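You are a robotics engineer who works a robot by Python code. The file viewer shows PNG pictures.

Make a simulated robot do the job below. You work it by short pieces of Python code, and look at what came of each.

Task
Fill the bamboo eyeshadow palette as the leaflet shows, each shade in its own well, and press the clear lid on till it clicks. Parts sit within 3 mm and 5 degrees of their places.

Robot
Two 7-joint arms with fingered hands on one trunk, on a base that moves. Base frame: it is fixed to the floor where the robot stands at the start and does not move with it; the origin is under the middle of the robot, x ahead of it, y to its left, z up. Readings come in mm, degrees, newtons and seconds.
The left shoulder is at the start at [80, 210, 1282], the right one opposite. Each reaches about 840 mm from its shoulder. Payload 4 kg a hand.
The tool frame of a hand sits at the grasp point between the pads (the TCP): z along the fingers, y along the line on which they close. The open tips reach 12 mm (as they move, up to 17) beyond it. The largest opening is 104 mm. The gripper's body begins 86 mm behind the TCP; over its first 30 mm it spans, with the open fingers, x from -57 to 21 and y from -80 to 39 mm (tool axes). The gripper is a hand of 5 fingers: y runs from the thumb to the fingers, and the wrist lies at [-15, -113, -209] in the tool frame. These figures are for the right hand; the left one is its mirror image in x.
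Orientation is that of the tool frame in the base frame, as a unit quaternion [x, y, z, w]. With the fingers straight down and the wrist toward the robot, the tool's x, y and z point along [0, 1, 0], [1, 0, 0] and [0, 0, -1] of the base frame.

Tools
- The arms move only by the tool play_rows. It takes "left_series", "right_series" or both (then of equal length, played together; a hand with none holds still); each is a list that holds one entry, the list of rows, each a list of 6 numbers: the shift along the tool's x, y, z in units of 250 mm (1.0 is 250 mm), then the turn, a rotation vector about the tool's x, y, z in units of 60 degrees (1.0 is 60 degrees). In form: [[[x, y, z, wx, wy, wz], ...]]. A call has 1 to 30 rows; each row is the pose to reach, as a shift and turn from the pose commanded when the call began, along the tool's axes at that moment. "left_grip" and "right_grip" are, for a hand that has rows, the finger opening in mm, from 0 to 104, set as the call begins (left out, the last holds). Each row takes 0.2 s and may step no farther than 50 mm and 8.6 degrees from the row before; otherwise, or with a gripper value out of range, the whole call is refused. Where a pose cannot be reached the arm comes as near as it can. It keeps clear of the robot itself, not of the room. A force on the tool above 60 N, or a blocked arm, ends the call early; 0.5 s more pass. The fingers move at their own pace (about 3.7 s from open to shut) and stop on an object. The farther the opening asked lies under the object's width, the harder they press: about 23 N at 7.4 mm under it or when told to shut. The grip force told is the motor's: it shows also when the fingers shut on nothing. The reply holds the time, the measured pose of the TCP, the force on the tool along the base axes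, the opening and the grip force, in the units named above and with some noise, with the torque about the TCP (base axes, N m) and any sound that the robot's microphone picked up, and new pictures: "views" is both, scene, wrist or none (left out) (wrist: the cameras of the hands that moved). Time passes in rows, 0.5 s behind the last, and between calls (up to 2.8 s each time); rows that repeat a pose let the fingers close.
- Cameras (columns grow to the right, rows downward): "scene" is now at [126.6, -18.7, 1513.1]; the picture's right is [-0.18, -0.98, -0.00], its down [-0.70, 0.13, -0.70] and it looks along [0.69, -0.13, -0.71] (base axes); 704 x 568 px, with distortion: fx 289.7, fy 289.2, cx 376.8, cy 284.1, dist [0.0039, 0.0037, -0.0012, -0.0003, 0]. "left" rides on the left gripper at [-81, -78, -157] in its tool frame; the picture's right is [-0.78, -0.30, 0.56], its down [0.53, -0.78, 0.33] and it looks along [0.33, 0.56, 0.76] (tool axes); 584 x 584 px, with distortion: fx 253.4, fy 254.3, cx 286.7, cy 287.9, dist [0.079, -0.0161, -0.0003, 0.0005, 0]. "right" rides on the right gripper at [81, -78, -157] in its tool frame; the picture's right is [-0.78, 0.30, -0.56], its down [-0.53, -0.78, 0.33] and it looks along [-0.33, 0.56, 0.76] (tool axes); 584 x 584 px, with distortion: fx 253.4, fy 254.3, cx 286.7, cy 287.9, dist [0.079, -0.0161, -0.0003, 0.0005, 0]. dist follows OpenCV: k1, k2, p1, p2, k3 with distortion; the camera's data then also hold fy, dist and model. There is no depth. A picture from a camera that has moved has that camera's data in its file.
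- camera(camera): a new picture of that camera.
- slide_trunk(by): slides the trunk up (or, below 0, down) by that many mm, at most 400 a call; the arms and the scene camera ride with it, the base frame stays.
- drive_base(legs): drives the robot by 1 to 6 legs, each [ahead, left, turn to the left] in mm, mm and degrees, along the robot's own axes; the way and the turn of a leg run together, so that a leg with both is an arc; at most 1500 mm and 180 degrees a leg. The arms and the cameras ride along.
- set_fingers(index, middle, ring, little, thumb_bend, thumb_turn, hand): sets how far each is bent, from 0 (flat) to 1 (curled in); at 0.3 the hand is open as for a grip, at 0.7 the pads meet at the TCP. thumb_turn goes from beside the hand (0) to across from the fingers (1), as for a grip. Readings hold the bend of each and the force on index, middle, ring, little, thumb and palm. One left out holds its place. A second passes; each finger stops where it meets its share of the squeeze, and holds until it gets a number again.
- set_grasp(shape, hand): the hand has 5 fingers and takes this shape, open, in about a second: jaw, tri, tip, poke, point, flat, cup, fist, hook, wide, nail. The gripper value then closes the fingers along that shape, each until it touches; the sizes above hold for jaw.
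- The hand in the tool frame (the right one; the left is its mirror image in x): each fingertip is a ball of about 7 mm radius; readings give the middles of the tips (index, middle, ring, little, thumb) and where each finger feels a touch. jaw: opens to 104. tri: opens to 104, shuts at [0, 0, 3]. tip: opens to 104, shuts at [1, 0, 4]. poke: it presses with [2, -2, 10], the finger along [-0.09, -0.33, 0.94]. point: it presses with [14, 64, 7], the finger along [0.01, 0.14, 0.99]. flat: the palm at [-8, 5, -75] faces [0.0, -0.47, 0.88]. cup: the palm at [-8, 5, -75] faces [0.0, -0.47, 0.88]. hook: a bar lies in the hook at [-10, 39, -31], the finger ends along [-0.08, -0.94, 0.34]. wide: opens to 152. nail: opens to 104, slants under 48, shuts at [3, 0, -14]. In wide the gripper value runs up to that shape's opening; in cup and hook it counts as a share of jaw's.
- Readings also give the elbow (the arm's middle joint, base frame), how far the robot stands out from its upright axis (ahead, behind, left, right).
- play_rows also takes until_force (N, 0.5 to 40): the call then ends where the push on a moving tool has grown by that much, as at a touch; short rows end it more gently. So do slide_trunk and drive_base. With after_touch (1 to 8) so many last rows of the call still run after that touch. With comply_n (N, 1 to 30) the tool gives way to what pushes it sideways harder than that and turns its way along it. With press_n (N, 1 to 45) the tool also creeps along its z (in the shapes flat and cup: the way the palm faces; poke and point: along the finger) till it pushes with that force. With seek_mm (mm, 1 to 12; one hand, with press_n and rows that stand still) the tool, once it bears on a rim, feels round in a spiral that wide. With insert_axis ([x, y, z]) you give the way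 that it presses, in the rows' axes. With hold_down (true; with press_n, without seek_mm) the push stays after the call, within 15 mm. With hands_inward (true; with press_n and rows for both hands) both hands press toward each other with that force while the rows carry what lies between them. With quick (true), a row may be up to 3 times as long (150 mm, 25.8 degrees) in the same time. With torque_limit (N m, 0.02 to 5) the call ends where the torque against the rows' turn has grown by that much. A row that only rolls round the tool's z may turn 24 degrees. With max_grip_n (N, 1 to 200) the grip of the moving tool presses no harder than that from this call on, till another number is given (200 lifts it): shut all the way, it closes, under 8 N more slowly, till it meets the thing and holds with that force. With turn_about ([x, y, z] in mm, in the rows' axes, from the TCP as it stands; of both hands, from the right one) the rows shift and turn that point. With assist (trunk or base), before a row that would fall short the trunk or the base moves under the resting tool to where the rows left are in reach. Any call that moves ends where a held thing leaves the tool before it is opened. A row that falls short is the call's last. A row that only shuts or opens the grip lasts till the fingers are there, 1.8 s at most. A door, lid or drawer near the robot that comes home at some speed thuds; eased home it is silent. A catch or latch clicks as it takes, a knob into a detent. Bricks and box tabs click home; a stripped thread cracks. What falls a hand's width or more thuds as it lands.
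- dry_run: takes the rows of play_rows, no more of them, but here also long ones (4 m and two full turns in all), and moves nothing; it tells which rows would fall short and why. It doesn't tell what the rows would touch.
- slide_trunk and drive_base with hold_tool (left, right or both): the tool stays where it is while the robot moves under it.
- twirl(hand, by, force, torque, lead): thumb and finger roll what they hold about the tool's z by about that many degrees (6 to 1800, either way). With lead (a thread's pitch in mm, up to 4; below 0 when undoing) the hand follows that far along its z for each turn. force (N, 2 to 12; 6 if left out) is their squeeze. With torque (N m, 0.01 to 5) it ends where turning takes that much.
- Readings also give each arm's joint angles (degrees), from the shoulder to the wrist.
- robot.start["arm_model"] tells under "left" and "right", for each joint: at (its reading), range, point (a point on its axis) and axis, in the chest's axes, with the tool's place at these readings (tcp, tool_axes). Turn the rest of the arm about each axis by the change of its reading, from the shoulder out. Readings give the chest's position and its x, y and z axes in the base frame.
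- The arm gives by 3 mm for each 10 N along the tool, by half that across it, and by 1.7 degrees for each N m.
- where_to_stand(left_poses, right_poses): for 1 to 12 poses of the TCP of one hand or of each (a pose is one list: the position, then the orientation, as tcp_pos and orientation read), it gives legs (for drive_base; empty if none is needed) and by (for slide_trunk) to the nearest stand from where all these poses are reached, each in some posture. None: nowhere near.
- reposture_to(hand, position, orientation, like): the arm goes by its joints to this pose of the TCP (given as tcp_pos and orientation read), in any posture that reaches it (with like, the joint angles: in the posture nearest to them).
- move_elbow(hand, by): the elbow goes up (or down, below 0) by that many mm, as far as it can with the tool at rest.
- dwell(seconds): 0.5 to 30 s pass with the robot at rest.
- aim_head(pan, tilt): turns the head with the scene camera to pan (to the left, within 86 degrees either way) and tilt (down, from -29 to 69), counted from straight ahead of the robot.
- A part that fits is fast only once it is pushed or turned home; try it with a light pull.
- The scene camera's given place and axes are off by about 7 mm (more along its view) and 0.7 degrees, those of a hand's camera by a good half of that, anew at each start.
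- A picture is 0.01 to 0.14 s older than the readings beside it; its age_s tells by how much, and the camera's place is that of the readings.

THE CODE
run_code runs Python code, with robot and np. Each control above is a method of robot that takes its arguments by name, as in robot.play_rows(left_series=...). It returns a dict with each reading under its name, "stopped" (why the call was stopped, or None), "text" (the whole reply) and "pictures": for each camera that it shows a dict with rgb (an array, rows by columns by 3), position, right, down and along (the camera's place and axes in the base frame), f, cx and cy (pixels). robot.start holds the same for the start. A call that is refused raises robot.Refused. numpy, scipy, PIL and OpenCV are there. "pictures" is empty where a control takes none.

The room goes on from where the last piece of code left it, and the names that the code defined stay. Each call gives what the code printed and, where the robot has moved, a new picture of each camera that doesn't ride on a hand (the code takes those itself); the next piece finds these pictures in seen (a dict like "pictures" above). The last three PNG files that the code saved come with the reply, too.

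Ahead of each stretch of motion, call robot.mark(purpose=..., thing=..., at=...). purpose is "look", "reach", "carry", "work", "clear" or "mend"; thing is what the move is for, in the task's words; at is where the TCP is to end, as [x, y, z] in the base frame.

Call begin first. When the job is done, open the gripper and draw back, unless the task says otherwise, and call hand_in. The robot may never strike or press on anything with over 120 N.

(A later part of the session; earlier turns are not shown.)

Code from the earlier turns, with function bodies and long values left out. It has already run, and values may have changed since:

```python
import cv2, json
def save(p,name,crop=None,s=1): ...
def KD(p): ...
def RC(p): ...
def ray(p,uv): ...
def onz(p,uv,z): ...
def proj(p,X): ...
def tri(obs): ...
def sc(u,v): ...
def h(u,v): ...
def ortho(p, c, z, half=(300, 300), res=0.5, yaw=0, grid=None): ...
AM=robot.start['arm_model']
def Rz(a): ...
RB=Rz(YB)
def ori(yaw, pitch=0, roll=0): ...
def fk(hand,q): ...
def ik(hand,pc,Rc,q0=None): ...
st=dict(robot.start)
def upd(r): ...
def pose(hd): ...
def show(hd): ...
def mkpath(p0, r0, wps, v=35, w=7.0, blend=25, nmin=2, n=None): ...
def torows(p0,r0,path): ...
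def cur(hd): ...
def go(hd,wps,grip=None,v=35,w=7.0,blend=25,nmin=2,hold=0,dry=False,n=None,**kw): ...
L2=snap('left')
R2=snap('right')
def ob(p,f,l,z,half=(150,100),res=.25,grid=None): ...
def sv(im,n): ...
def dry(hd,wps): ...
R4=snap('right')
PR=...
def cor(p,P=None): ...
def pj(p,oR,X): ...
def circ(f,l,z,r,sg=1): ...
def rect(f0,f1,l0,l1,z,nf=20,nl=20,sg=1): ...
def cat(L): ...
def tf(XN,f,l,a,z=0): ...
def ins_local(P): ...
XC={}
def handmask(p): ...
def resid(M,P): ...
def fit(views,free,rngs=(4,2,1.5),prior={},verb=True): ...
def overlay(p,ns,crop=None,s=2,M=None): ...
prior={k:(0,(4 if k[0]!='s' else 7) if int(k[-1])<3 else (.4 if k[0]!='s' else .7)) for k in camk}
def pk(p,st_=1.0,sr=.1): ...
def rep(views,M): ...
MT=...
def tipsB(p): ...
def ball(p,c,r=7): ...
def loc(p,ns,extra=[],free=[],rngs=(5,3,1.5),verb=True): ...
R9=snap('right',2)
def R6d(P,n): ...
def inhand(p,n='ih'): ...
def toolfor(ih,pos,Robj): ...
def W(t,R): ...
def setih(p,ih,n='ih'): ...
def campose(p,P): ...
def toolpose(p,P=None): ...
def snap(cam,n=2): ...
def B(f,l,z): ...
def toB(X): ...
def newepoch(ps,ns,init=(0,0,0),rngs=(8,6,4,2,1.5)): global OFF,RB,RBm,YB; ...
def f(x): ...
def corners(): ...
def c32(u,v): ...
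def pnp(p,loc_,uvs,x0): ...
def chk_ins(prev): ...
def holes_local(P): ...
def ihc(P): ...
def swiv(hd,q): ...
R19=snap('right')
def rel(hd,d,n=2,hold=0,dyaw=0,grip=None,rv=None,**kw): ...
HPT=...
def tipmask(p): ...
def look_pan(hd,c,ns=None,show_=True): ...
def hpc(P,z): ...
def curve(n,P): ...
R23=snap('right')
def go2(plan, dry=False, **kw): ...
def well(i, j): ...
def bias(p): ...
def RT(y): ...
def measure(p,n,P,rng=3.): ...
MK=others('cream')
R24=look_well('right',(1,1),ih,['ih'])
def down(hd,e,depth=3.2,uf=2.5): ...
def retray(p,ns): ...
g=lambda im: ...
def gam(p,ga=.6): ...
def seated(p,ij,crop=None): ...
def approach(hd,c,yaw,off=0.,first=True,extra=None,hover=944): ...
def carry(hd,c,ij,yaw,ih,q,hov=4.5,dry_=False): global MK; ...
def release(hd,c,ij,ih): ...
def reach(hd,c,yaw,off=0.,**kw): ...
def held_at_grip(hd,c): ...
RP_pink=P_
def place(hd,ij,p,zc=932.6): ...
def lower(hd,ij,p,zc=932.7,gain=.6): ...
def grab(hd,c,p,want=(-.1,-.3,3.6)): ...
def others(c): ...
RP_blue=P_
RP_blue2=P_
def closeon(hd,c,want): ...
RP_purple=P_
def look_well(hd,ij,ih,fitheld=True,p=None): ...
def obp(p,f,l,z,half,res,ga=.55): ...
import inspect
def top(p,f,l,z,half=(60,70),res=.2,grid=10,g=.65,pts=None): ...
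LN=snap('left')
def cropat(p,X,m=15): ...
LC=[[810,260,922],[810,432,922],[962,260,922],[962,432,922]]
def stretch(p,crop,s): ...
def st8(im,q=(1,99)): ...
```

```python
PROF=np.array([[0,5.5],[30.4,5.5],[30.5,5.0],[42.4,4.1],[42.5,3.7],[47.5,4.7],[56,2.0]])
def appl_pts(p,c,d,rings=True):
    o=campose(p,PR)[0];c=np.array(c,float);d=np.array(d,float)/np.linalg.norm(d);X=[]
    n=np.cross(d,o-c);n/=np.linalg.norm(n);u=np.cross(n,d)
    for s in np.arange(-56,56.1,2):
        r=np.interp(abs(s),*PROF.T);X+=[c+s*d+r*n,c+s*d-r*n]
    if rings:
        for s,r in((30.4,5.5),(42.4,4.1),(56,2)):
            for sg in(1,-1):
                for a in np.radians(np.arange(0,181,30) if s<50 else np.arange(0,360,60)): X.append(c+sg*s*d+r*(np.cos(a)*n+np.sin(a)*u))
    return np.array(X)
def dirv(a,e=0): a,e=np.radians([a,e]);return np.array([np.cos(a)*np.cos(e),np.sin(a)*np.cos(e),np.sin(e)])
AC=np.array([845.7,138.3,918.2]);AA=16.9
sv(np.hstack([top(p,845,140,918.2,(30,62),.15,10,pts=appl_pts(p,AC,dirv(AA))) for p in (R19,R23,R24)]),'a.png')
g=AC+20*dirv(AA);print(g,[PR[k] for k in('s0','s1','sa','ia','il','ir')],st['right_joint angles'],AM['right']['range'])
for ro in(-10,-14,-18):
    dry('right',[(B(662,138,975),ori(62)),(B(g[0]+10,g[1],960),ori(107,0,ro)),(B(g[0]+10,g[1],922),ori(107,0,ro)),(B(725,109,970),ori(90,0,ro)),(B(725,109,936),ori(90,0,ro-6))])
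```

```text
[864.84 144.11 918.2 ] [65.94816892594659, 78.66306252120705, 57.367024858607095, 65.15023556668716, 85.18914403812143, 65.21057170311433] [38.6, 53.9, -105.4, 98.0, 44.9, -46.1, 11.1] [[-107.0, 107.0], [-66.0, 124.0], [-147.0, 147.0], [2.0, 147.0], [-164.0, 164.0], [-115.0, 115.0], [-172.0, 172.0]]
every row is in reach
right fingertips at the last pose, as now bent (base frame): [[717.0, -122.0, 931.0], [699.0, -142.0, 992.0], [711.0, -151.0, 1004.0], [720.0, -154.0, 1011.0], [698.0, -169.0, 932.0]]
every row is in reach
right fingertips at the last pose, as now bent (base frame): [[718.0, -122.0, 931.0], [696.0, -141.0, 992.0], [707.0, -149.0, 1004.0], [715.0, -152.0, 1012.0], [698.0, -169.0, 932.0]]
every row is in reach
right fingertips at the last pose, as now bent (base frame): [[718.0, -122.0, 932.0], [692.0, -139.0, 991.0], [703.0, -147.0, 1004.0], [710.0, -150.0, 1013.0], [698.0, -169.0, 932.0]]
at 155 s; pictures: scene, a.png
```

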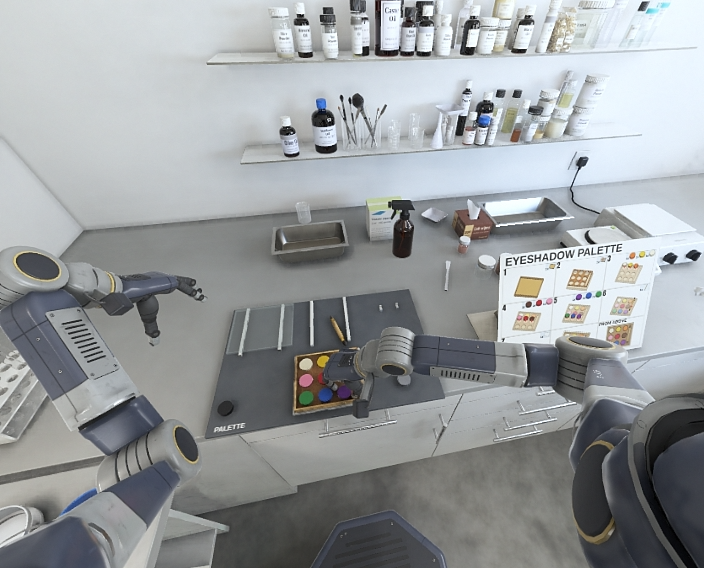

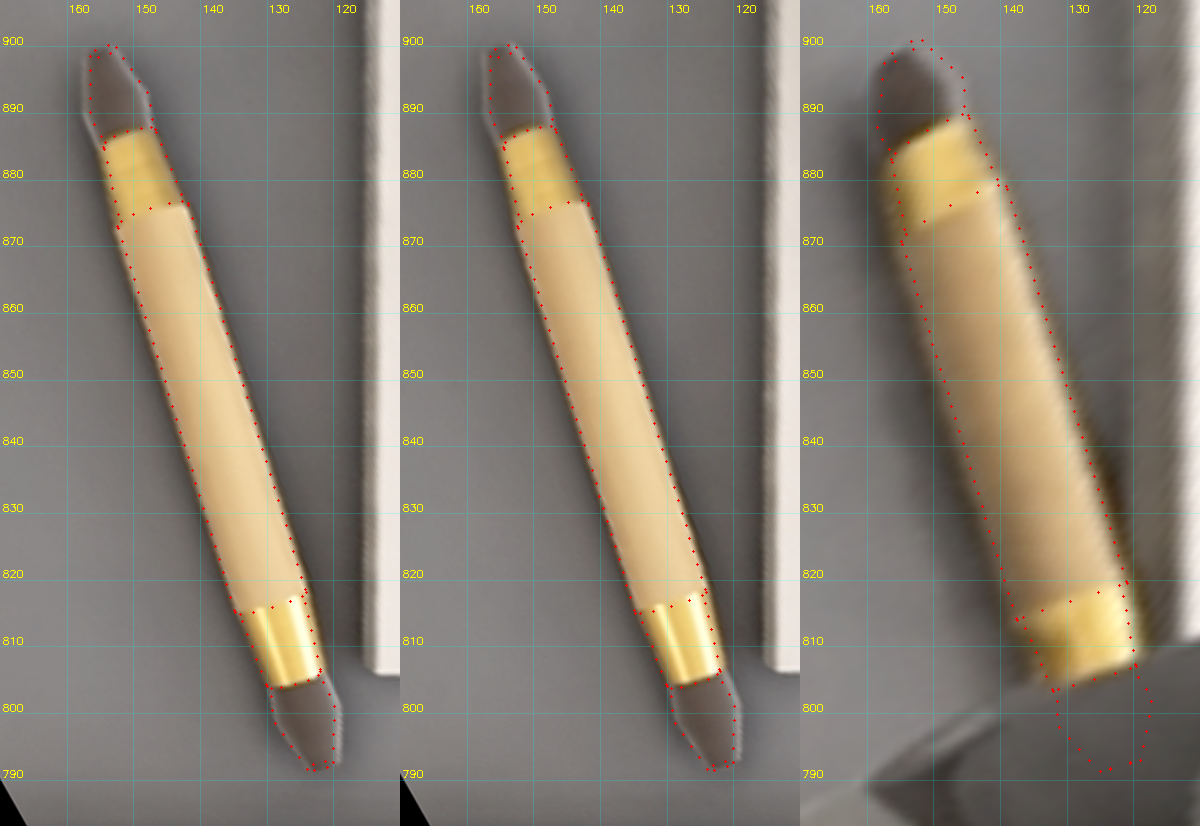

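```python
def RM(yaw,pitch=0,roll=0): return (RB.inv()*ori(yaw,pitch,roll)).as_matrix()
print(np.abs(RM(60)-RT(60)).max())
rel('right',(0,0,18),2)
Rg=RM(107,0,-12);tg=np.array([g[0],g[1],920.6])-Rg@[.4,-1.4,3.4];print(tg)
robot.mark(purpose='reach',thing='applicator',at=B(*tg).tolist())
go('right',[(B(668,138,975),ori(63)),(B(tg[0]-8,tg[1],970),ori(105,0,-12)),W(tg+[0,0,17],Rg)],grip=20)
A1=snap('right');pk(A1);tipmask(A1);M=loc(A1,MK+['tray','mat'])
print([(m['n'],len(m['i'])) for m in M],tipsB(A1)[[0,4]],st['right_fingertips'],st['right_joint angles'],toB(st['right_elbow']))
sv(overlay(gam(A1,.7),MK+['tray','mat',appl_pts(A1,AC,dirv(AA))],None,2),'a.png')
sv(overlay(gam(A1,.7),['r0',appl_pts(A1,AC,dirv(AA))],(170,260,330,390),6),'b.png')
```

```text
0.0
right t 156.3 B [662.48 138.56 947.  ] ypr [60.    0.21 -0.1 ] F [-0.5, -0.6, -0.4] w 34.4 gf 0.1 ff [0.0, 0.0, 0.0, 0.0, 0.0, 0.0] stop None
  tips [-0.2, 24.1, 4.1] [-0.5, -26.5, 3.3] M [-0.01, -0.01, -0.03]
[864.13 145.36 924.01]
right t 159.3 B [863.51 144.29 941.9 ] ypr [106.83   0.3  -11.84] F [0.1, 0.0, 0.7] w 21.7 gf 0.0 ff [0.1, 0.1, 0.1, 0.0, 0.0, 0.0] stop None
  > right joints allow a turn about the tool's z of: [40.0, -10.0]
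n 117 med 0.11 
tool [863.01 144.82 942.85] [106.95   0.39 -11.98] off [ 0.34  1.38  0.73  0.01  0.02 -0.02]
[('r0', 19), ('r1', 5), ('tray', 53), ('mat', 40)] [[859.32 161.86 938.85]
 [868.95 127.17 940.44]] [[-0.6, 17.4, 4.1], [-9.3, -3.4, -47.1], [-24.8, -6.5, -55.9], [-36.2, -7.0, -61.9], [0.0, -18.6, 2.6]] [2.7, 66.7, -75.6, 27.0, 105.8, -63.9, -99.7] [ 607.07 -112.2  1216.6 ]
at 159 s; pictures: scene, a.png, b.png
```

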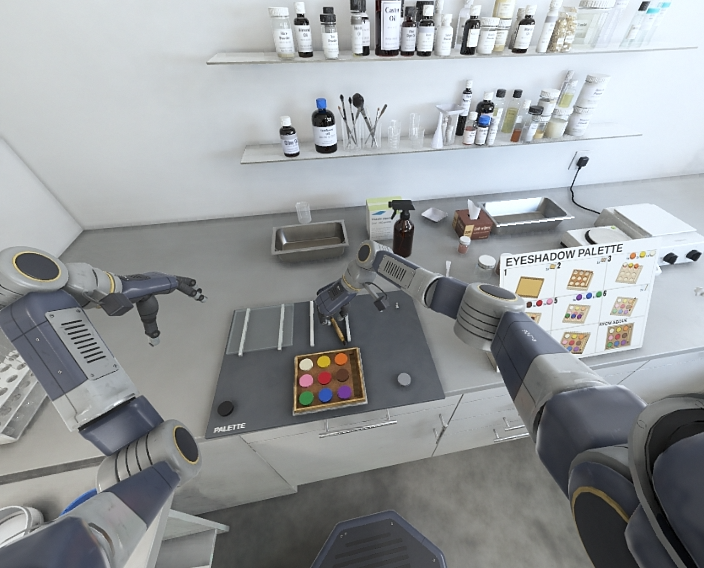

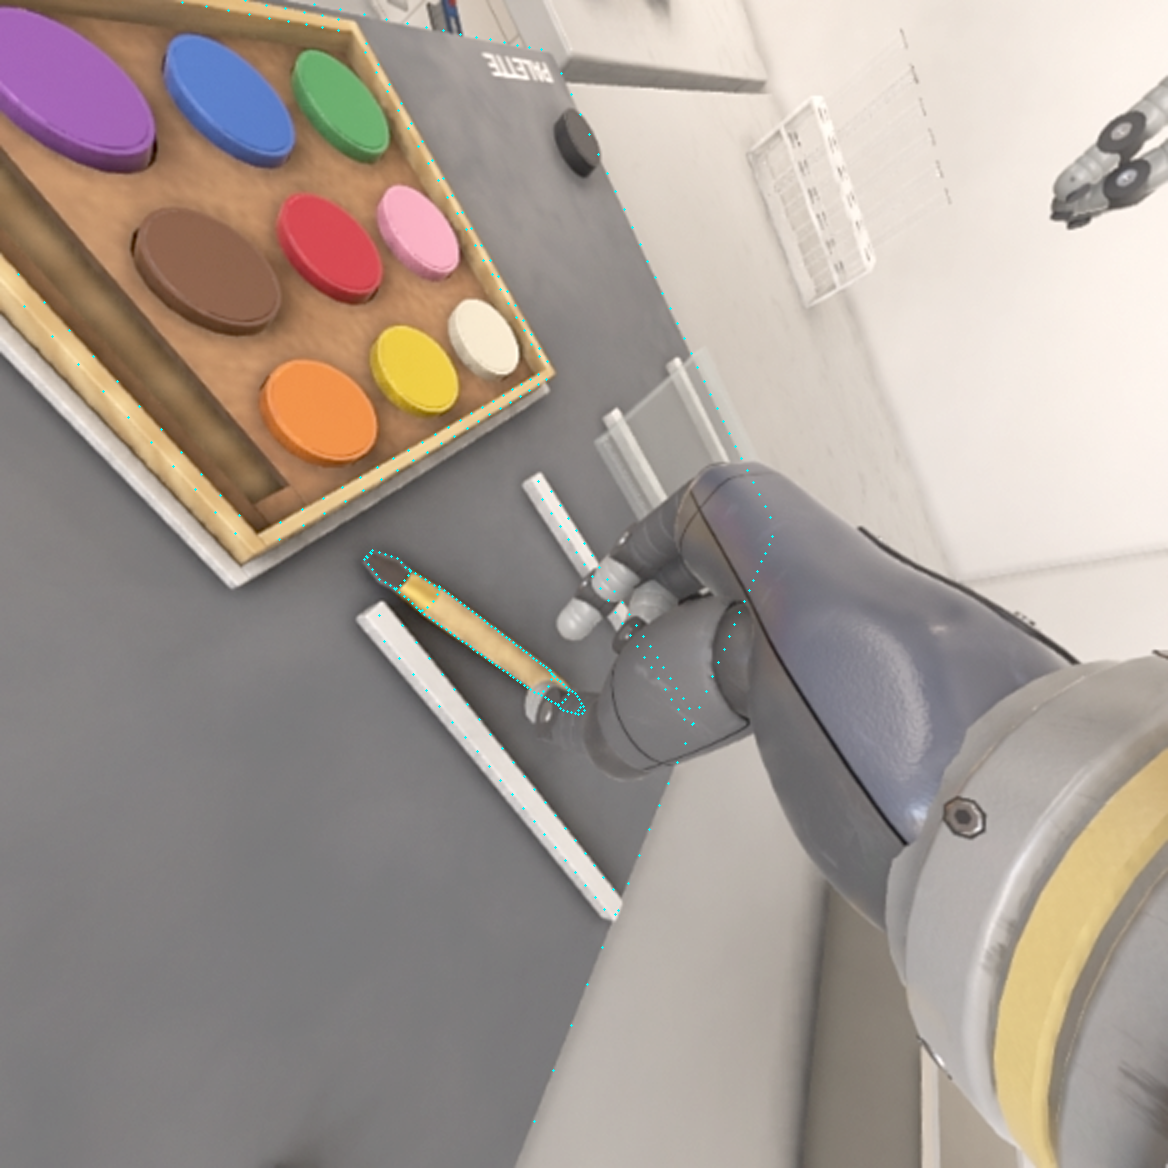

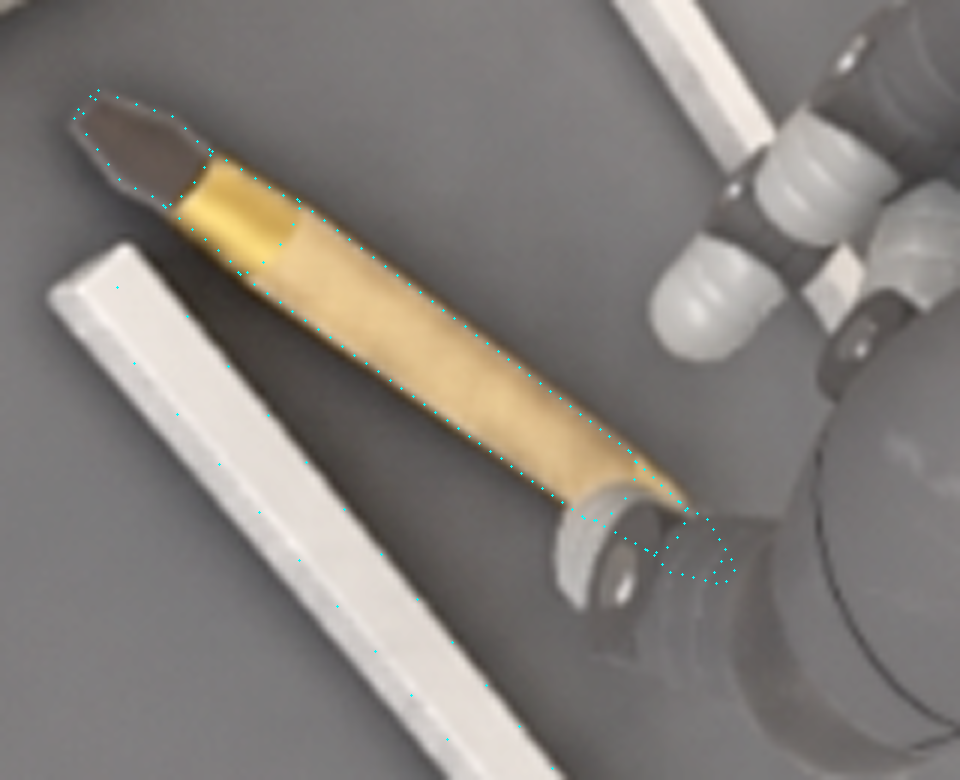

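```python
p0,r0=cur('right')
go('right',[(p0+RB.apply([.6,-.7,-8]),r0),(p0+RB.apply([.6,-.7,-19.3]),r0)],v=4,blend=.1,until_force=2.0)
A2=snap('right');pk(A2);tipmask(A2);M=loc(A2,MK+['tray','mat'])
T=tipsB(A2)[[0,4]];print(T,(T-AC)@np.array([dirv(AA),dirv(AA+90),[0,0,1]]).T)
sv(overlay(gam(A2,.7),['r0',appl_pts(A2,AC,dirv(AA))],(170,260,330,390),6),'b.png')
```

```text
right t 161.4 B [862.77 143.99 922.1 ] ypr [106.83   0.3  -11.84] F [0.3, 0.4, 0.6] w 19.3 gf 5.3 ff [0.3, 0.0, 0.0, 0.1, 0.3, 0.1] stop stopped in row 7 (right hand): the force on the tool changed by as much as was asked; the commanded pose now lies on the row's line, as far along as the tool got
  > right joints allow a turn about the tool's z of: [40.0, -10.0]
  > stopped in row 7 (right hand): the force on the tool changed by as much as was asked; the commanded pose now lies on the row's line, as far along as the tool got
n 103 med 0.132 
tool [863.33 143.8  924.32] [106.93   0.41 -11.97] off [ 0.08  1.08  1.36 -0.    0.06 -0.02]
[[859.51 155.05 921.19]
 [865.29 132.89 923.31]] [[ 18.08  12.01   2.99]
 [ 17.17 -10.87   5.11]]
at 161 s; pictures: scene, b.png
```

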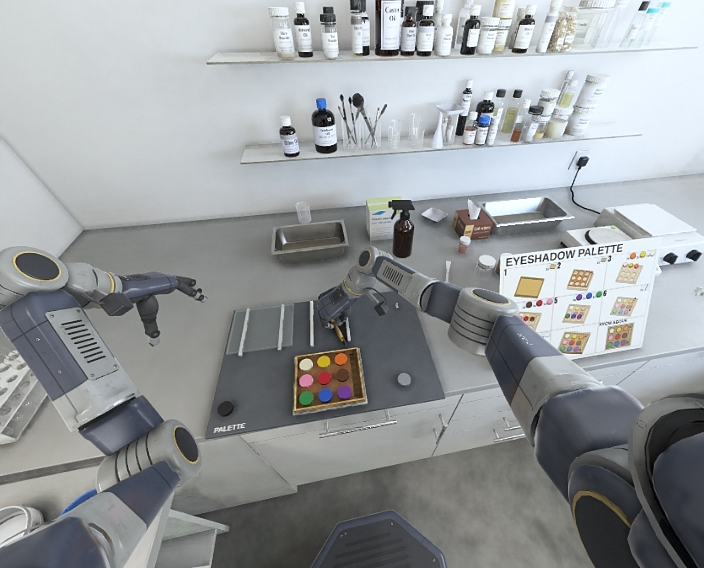

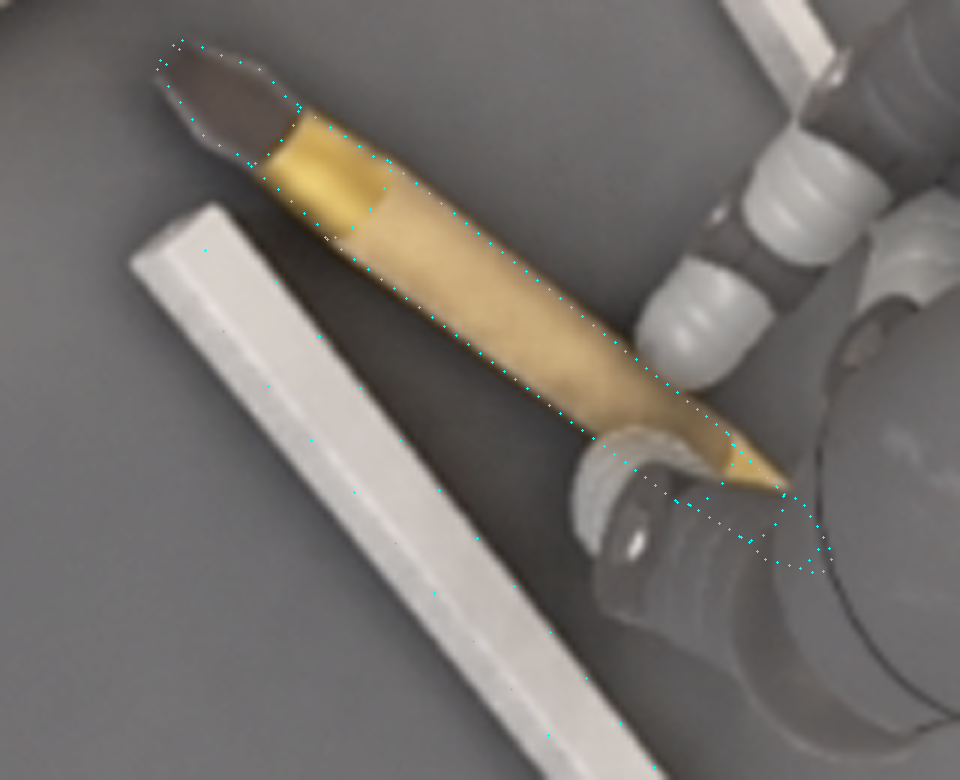

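```python
for k in range(3):
    A3=snap('right');s=A3['st'];print(s['time'],s['right_width'],s['right_finger_force'],s['right_bend'],s['right_fingertips'][0],s['right_fingertips'][4],s['right_finger forces'],s['right_contact_force'],toB(s['right_tcp_pos']),s.get('right_touch'))
print(A1['st']['right_bend'],A2['st']['right_bend'],A2['st']['right_fingertips'])
def tipov(p,crop,s=10):
    T=tipsB(p);return overlay(gam(p,.7),[ball(p,T[0],7),ball(p,T[4],8)],crop,s)
sv(np.hstack([tipov(A1,(255,285,315,375)),tipov(A2,(255,285,315,375))]),'a.png')
LA=snap('left');save(gam(LA,.7),'b.png',(400,90,520,190),8)
```

```text
161.4 19.3 5.3 [0.67, 0.95, 0.97, 0.98, 0.63, 1.0] [1.0, 11.9, 2.9] [1.5, -11.0, 0.8] [0.3, 0.0, 0.0, 0.1, 0.3, 0.1] [0.3, 0.4, 0.6] [862.77 143.99 922.1 ] [[0.9, 6.9, 4.1], None, None, None, [2.0, -4.4, 5.1]]
161.4 19.3 5.3 [0.67, 0.95, 0.97, 0.98, 0.63, 1.0] [1.0, 11.9, 2.9] [1.5, -11.0, 0.8] [0.3, 0.0, 0.0, 0.1, 0.3, 0.1] [0.3, 0.4, 0.6] [862.77 143.99 922.1 ] [[0.9, 6.9, 4.1], None, None, None, [2.0, -4.4, 5.1]]
161.4 19.3 5.3 [0.67, 0.95, 0.97, 0.98, 0.63, 1.0] [1.0, 11.9, 2.9] [1.5, -11.0, 0.8] [0.3, 0.0, 0.0, 0.1, 0.3, 0.1] [0.3, 0.4, 0.6] [862.77 143.99 922.1 ] [[0.9, 6.9, 4.1], None, None, None, [2.0, -4.4, 5.1]]
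[0.62, 0.93, 0.95, 0.96, 0.62, 1.0] [0.67, 0.95, 0.97, 0.98, 0.63, 1.0] [[1.0, 11.9, 2.9], [-9.1, -3.9, -50.7], [-24.3, -7.0, -57.8], [-37.0, -7.7, -65.1], [1.5, -11.0, 0.8]]
at 161 s; pictures: a.png, b.png
```

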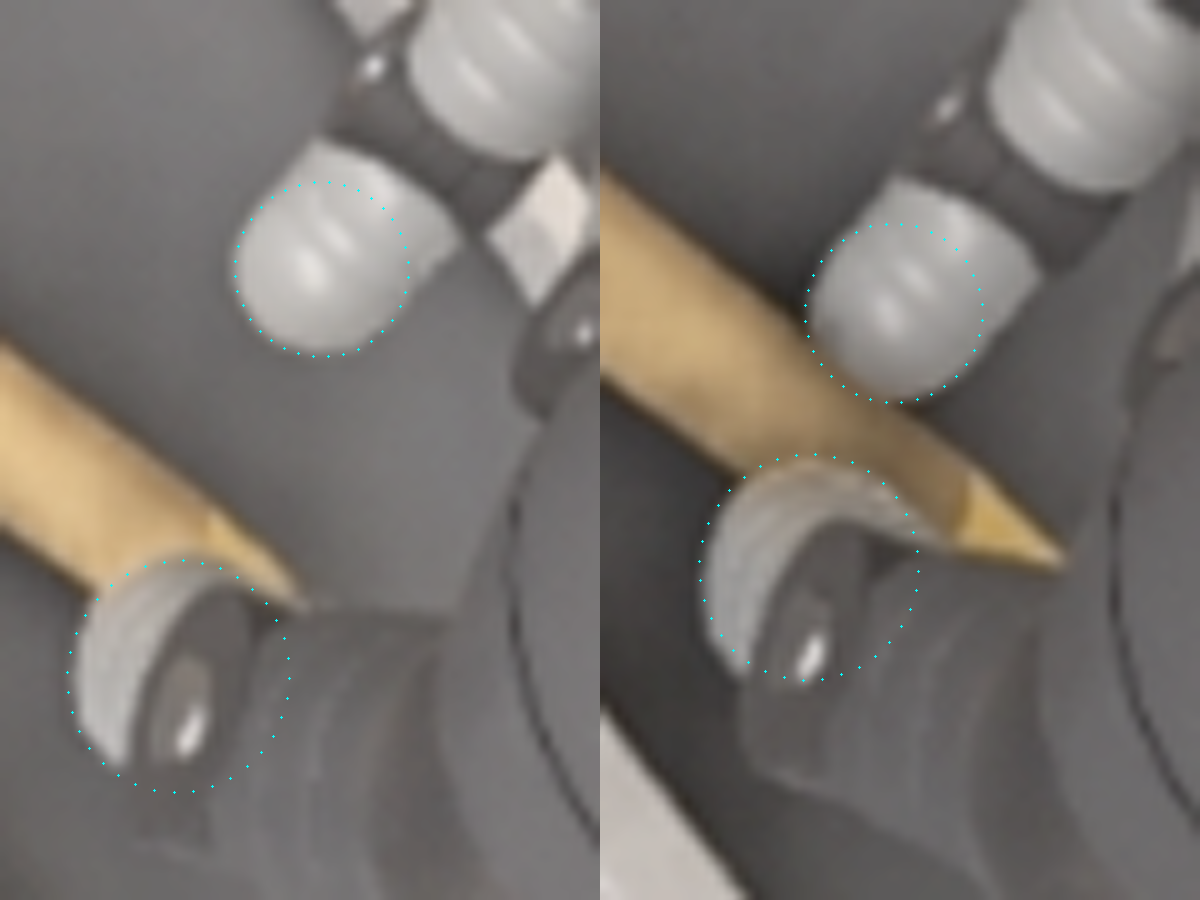

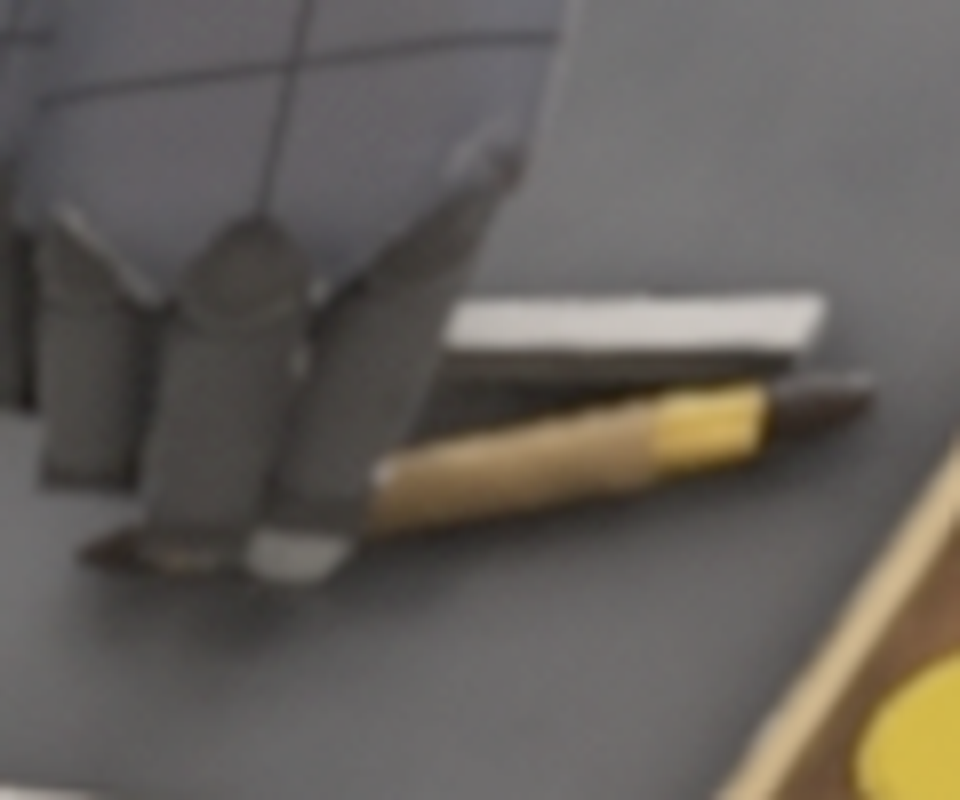

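```python
r=robot.camera(camera='right');print(r['text'][:1500]);print(list(r.keys()))
A3=snap('right');pk(A3);tipmask(A3);loc(A3,MK+['tray','mat'])
sv(np.hstack([tipov(A2,(255,285,315,375)),tipov(A3,(255,285,315,375))]),'a.png')
```

```text
taken
['stopped', 'text', 'taken', 'pictures']
n 103 med 0.135 
tool [863.33 143.8  924.33] [106.93   0.41 -11.96] off [ 0.09  1.08  1.37 -0.    0.05 -0.02]
at 161 s; pictures: a.png
```

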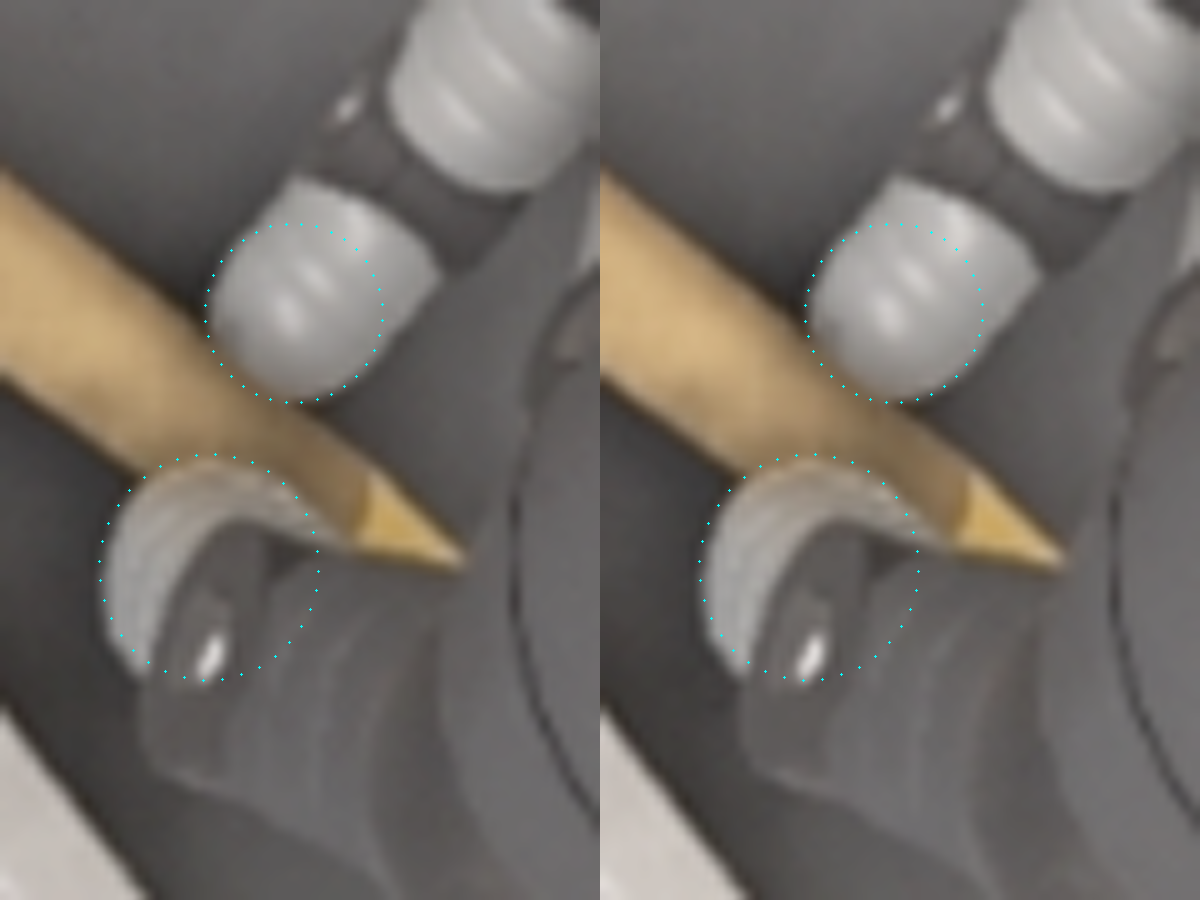

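```python
rel('right',(0,0,-1.6),1)
rel('right',(0,0,0),2,grip=4,max_grip_n=9)
A4=snap('right');pk(A4);tipmask(A4);M=loc(A4,MK+['tray','mat'])
T=tipsB(A4)[[0,4]];print(T,(T-AC)@np.array([dirv(AA),dirv(AA+90),[0,0,1]]).T)
sv(overlay(gam(A4,.7),['r0',appl_pts(A4,AC,dirv(AA)),ball(A4,T[0],7),ball(A4,T[1],8)],(170,260,330,390),6),'b.png')
```

```text
right t 162.7 B [864.21 143.6  921.3 ] ypr [106.84   0.19 -11.73] F [-0.9, -0.6, 2.0] w 20.2 gf 0.1 ff [2.1, 0.0, 0.0, 0.0, 0.1, 0.0] stop stopped in row 1 (right hand): the held thing left the tool; the commanded pose is now the measured one
  tips [0.1, 16.9, 3.7] [-0.1, -20.5, 3.0] M [0.02, 0.0, 0.01]
  > right_touch: [[3.8, 18.7, 13.6], -, -, -, -]
  > stopped in row 1 (right hand): the held thing left the tool; the commanded pose is now the measured one
right t 164.0 B [863.72 145.66 922.8 ] ypr [106.84   0.19 -11.84] F [1.5, 1.6, 2.5] w 7.6 gf 5.1 ff [6.0, 0.1, 0.0, 0.1, 3.6, 0.0] stop None
  tips [1.4, 9.8, 3.8] [-0.1, -11.5, 2.1] M [0.0, 0.02, 0.01]
  > right_mean force: [0.3, 1.0, 2.41]
  > right_touch: [[1.7, 5.1, 6.1], -, -, -, [1.3, -5.7, 5.6]]
n 103 med 0.133 
tool [863.62 144.33 924.92] [106.92   0.36 -11.98] off [ 0.09  1.07  1.36  0.    0.05 -0.02]
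[[860.23 153.51 920.85]
 [867.49 133.47 922.96]] [[ 18.32  10.33   2.65]
 [ 19.44 -10.95   4.76]]
at 164 s; pictures: scene, b.png
```

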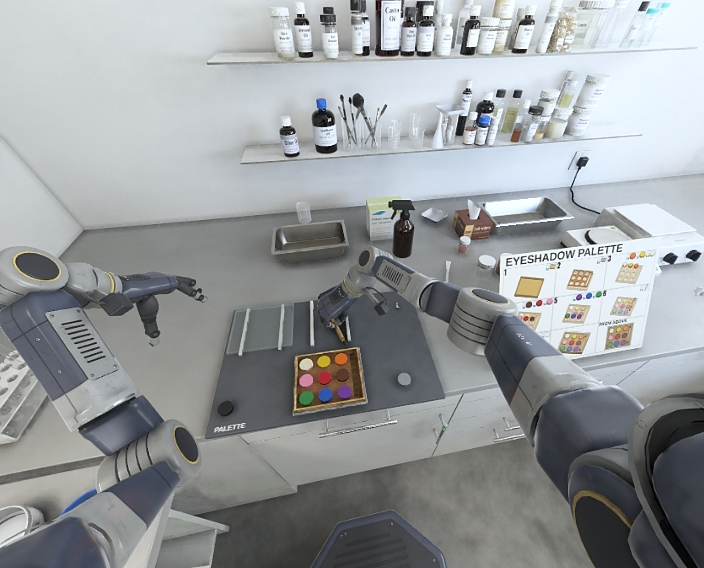

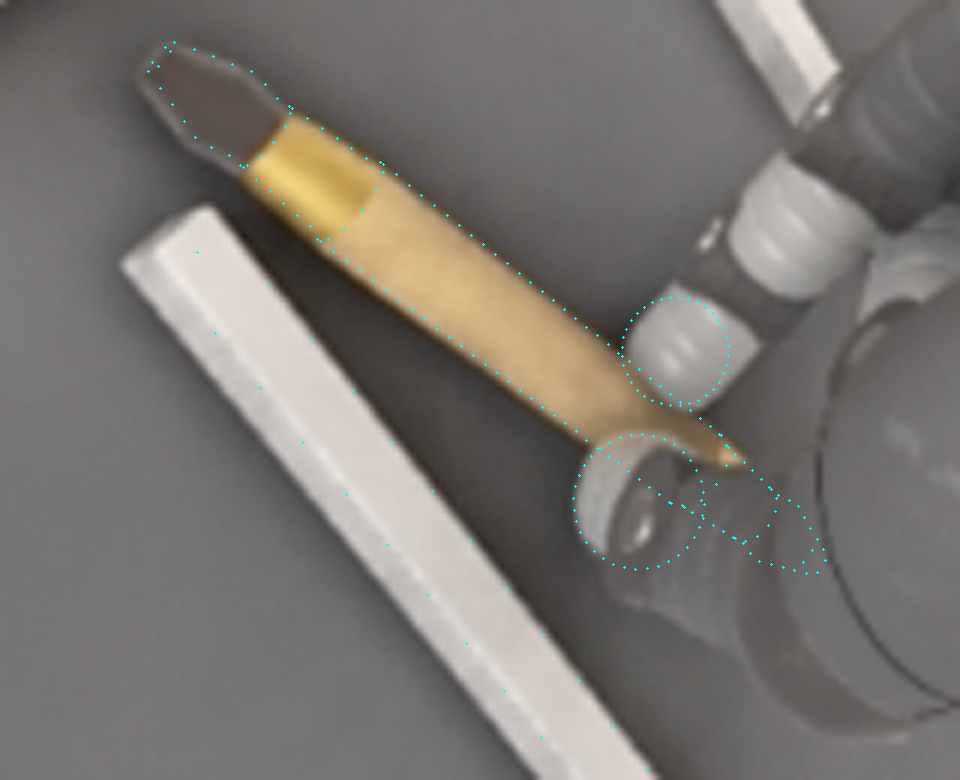

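```python
robot.mark(purpose='carry',thing='applicator',at=B(724,110,940).tolist())
rel('right',(0,0,9),3)
A5=snap('right');pk(A5);tipmask(A5);M=loc(A5,MK+['tray','mat'])
T=tipsB(A5)[[0,4]];print(T)
sv(np.hstack([overlay(gam(p,.7),[],(180,255,320,375),4) for p in (A4,A5)]),'b.png')
```

```text
right t 165.2 B [864.92 143.99 930.5 ] ypr [106.83   0.3  -11.84] F [0.5, -0.6, -0.6] w 6.2 gf 0.0 ff [0.0, 0.1, 0.0, 0.1, 0.0, 0.0] stop stopped in row 3 (right hand): the held thing left the tool; the commanded pose is now the measured one
  tips [1.4, 9.8, 3.8] [-0.1, -10.2, 3.5] M [0.03, 0.0, 0.01]
  > stopped in row 3 (right hand): the held thing left the tool; the commanded pose is now the measured one
n 111 med 0.136 
tool [863.9  144.16 932.76] [107.04   0.31 -11.91] off [-0.66  0.51  0.96 -0.01 -0.01  0.03]
[[860.48 153.33 928.7 ]
 [867.68 134.63 929.41]]
at 165 s; pictures: scene, b.png
```

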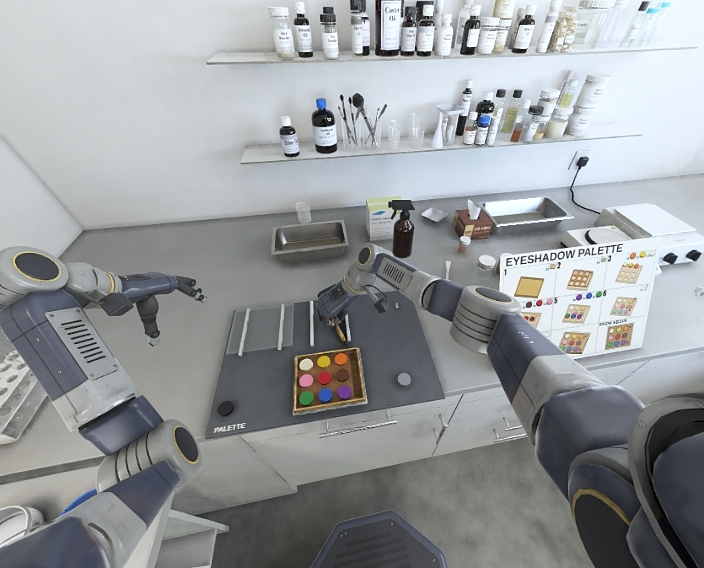

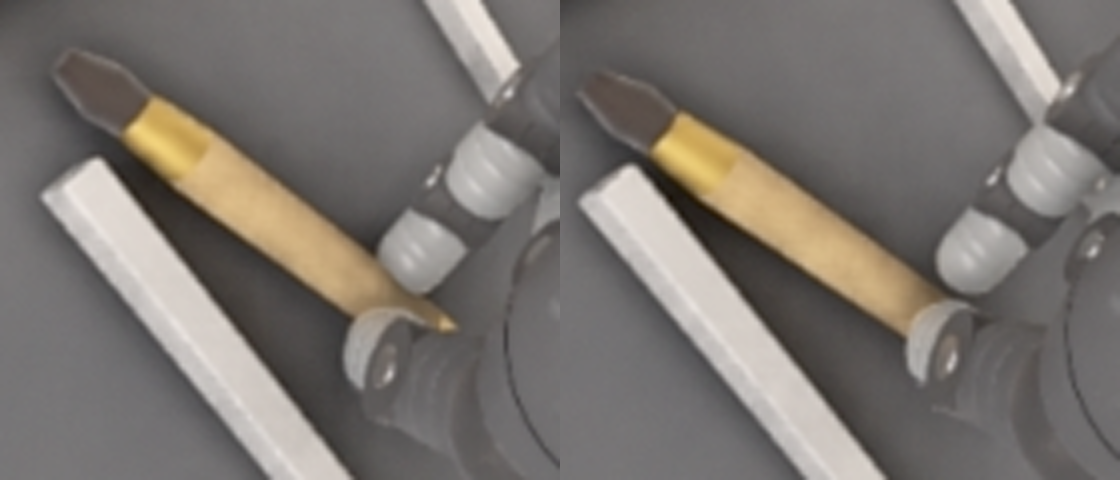

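```python
def side(p,x=2,yc=0,zc=-20,half=(65,35),res=.12,g=.65):
    t,R=toolpose(p);Wd=int(2*half[0]/res);H=int(2*half[1]/res)
    Y,Z=np.meshgrid(yc+(np.arange(Wd)-Wd/2)*res,zc+(np.arange(H)-H/2)*res)
    X=np.c_[np.full(Y.size,float(x)),Y.ravel(),Z.ravel()]@R.T+t
    uv=pj(p,campose(p,PR),X).astype(np.float32)
    im=cv2.remap(gam(p,g)['rgb'],uv[:,0].reshape(H,Wd),uv[:,1].reshape(H,Wd),cv2.INTER_CUBIC);o=im.copy()
    ys=np.arange(-150,151,10)
    for a in ys:
        cv2.line(o,(int(Wd/2+(a-yc)/res),0),(int(Wd/2+(a-yc)/res),H),(0,255,255),1);cv2.line(o,(0,int(H/2+(a-zc)/res)),(Wd,int(H/2+(a-zc)/res)),(0,255,255),1)
    im=cv2.addWeighted(im,.8,o,.2,0)
    for a in ys:
        cv2.putText(im,str(a),(int(Wd/2+(a-yc)/res)+2,12),0,.35,(255,255,0),1);cv2.putText(im,str(a),(2,int(H/2+(a-zc)/res)-2),0,.35,(255,255,0),1)
    ft=p['st'][p['cam']+'_fingertips']
    for c in (ft[0],ft[4]): cv2.circle(im,(int(Wd/2+(c[1]-yc)/res),int(H/2+(c[2]-zc)/res)),int(7/res),(255,0,0),1)
    return im
for k in ['R3','R4','R5','R6','R7','R8','R9','R17','R18']:
    s=globals()[k]['st'];print(k,s.get('right_shape'),s['right_width'],s['right_fingertips'][0],s['right_fingertips'][4],s['right_bend'],s.get('right_touch'))
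sv(np.vstack([side(R4),side(R9)]),'a.png')
A6=snap('right');pk(A6);tipmask(A6);loc(A6,MK+['tray','mat'])
sv(np.hstack([top(p,845,140,918.2,(40,62),.15,10,pts=appl_pts(p,AC,dirv(AA))) for p in (A5,A6)]),'b.png')
```

```text
R3 nail 42.4 [1.2, 28.7, -14.0] [1.8, -27.8, -15.4] [0.63, 0.93, 0.95, 0.96, 0.41, 1.0] None
R4 nail 26.0 [1.8, 19.8, -14.3] [2.0, -20.4, -14.5] [0.71, 0.93, 0.95, 0.96, 0.5, 1.0] None
R5 nail 26.0 [1.8, 19.8, -14.3] [2.0, -20.4, -14.5] [0.71, 0.93, 0.95, 0.96, 0.5, 1.0] None
R6 nail 26.0 [1.8, 19.8, -14.3] [2.0, -20.4, -14.5] [0.71, 0.93, 0.95, 0.96, 0.5, 1.0] None
R7 nail 26.0 [1.8, 19.8, -14.3] [2.0, -20.4, -14.5] [0.71, 0.93, 0.95, 0.96, 0.5, 1.0] [[-0.5, 38.0, -14.4], None, None, None, [-0.4, -38.6, -10.9]]
R8 nail 6.0 [4.8, 9.8, -12.9] [2.6, -13.0, -15.0] [0.75, 1.0, 1.0, 1.0, 0.5, 1.0] [[2.6, 4.1, -8.9], None, None, None, [0.9, -7.0, -10.4]]
R9 nail 5.4 [4.8, 9.8, -12.9] [2.6, -13.0, -15.0] [0.75, 1.0, 1.0, 1.0, 0.5, 1.0] [[0.9, 2.7, -9.2], None, None, None, [0.1, -6.7, -8.6]]
R17 nail 4.7 [3.9, 8.0, -12.8] [3.3, -14.2, -14.1] [0.75, 1.0, 1.0, 1.0, 0.5, 1.0] [[0.3, 1.7, -7.9], None, None, None, [0.0, -8.3, -6.2]]
R18 nail 17.3 [3.3, 15.1, -13.5] [1.8, -16.8, -15.0] [0.73, 0.93, 0.95, 0.96, 0.5, 1.0] [None, None, None, None, [1.6, -12.6, -6.8]]
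n 111 med 0.14 
tool [863.9  144.15 932.77] [107.04   0.31 -11.92] off [-0.66  0.5   0.98 -0.01 -0.01  0.03]
at 165 s; pictures: a.png, b.png
```

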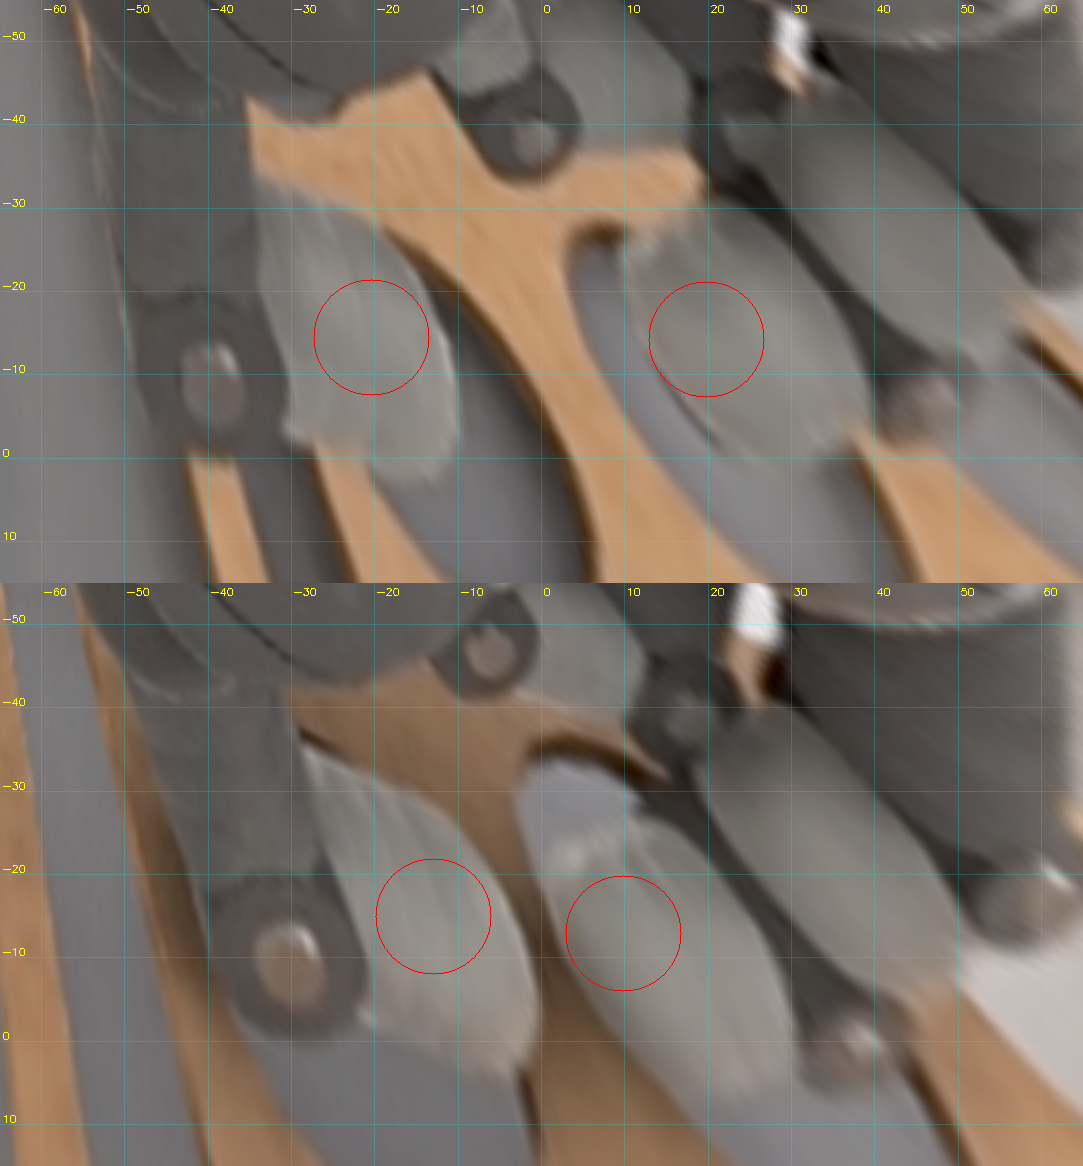

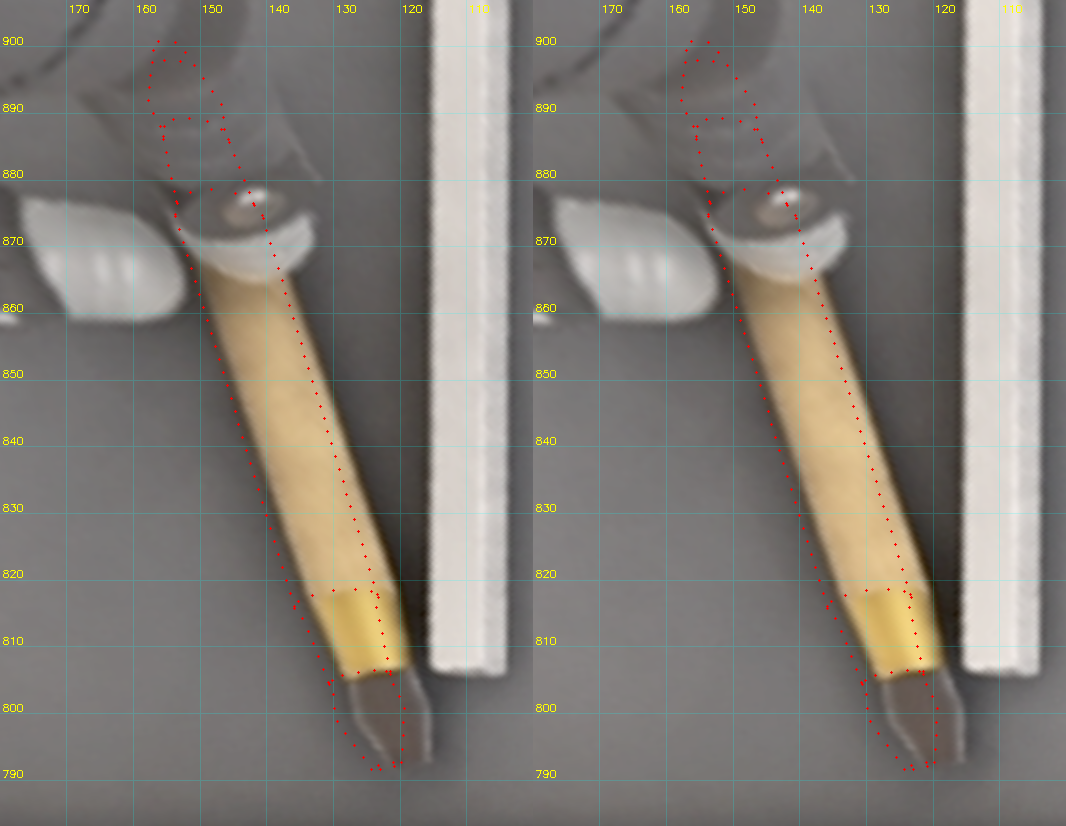

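```python
AC=np.array([846.4,136.0,918.2]);AA=17.9
sv(top(A6,845,140,918.2,(40,62),.15,10,pts=appl_pts(A6,AC,dirv(AA))),'b.png')
g=AC+20*dirv(AA);Rg=RM(AA-90);tg=np.array([g[0],g[1],906.2])-Rg@[-2.5,1.5,0];print(g,tg)
planA={'right':dict(wps=[(B(862,140,985),ori(104,0,-12)),(B(720,-55,990),ori(25))],v=35,w=7.5),
       'left':dict(wps=[W(tg+[-5,25,70],Rg),W(tg+[0,0,19],Rg)],v=32,delay=4,grip=19)}
go2(planA,dry=True)
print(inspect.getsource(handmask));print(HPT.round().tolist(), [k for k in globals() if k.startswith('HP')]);print([(k,round(PR[k],2),prior.get(k)) for k in PR if k.startswith(('left','right'))],MT)
```

```text
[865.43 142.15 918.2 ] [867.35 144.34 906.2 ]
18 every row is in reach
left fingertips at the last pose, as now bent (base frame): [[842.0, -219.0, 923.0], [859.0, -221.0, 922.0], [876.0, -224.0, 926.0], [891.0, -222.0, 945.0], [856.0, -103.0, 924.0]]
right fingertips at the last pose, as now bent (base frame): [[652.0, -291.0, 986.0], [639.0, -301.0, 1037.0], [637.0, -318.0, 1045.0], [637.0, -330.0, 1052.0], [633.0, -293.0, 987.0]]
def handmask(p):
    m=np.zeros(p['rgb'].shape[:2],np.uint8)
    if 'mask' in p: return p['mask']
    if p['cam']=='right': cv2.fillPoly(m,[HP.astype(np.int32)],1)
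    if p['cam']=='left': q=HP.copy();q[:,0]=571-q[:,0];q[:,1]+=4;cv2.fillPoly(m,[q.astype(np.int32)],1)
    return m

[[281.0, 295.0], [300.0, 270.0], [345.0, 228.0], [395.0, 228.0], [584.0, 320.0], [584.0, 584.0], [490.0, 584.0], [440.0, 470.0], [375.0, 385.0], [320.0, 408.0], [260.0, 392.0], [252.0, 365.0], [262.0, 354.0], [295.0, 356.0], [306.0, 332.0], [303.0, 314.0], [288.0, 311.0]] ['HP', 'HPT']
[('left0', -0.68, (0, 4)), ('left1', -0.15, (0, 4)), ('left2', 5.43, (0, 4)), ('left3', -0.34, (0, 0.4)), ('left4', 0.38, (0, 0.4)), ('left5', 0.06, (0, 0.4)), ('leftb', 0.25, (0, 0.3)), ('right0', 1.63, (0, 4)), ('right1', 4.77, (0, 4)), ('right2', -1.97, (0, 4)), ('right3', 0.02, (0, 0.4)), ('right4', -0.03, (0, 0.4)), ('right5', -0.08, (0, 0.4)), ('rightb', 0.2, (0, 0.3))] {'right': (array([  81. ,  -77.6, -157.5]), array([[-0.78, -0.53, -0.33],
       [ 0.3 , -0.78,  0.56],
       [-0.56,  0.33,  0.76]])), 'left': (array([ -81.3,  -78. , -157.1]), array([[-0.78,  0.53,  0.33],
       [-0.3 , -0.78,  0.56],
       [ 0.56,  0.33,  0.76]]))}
at 165 s; pictures: scene, b.png
```

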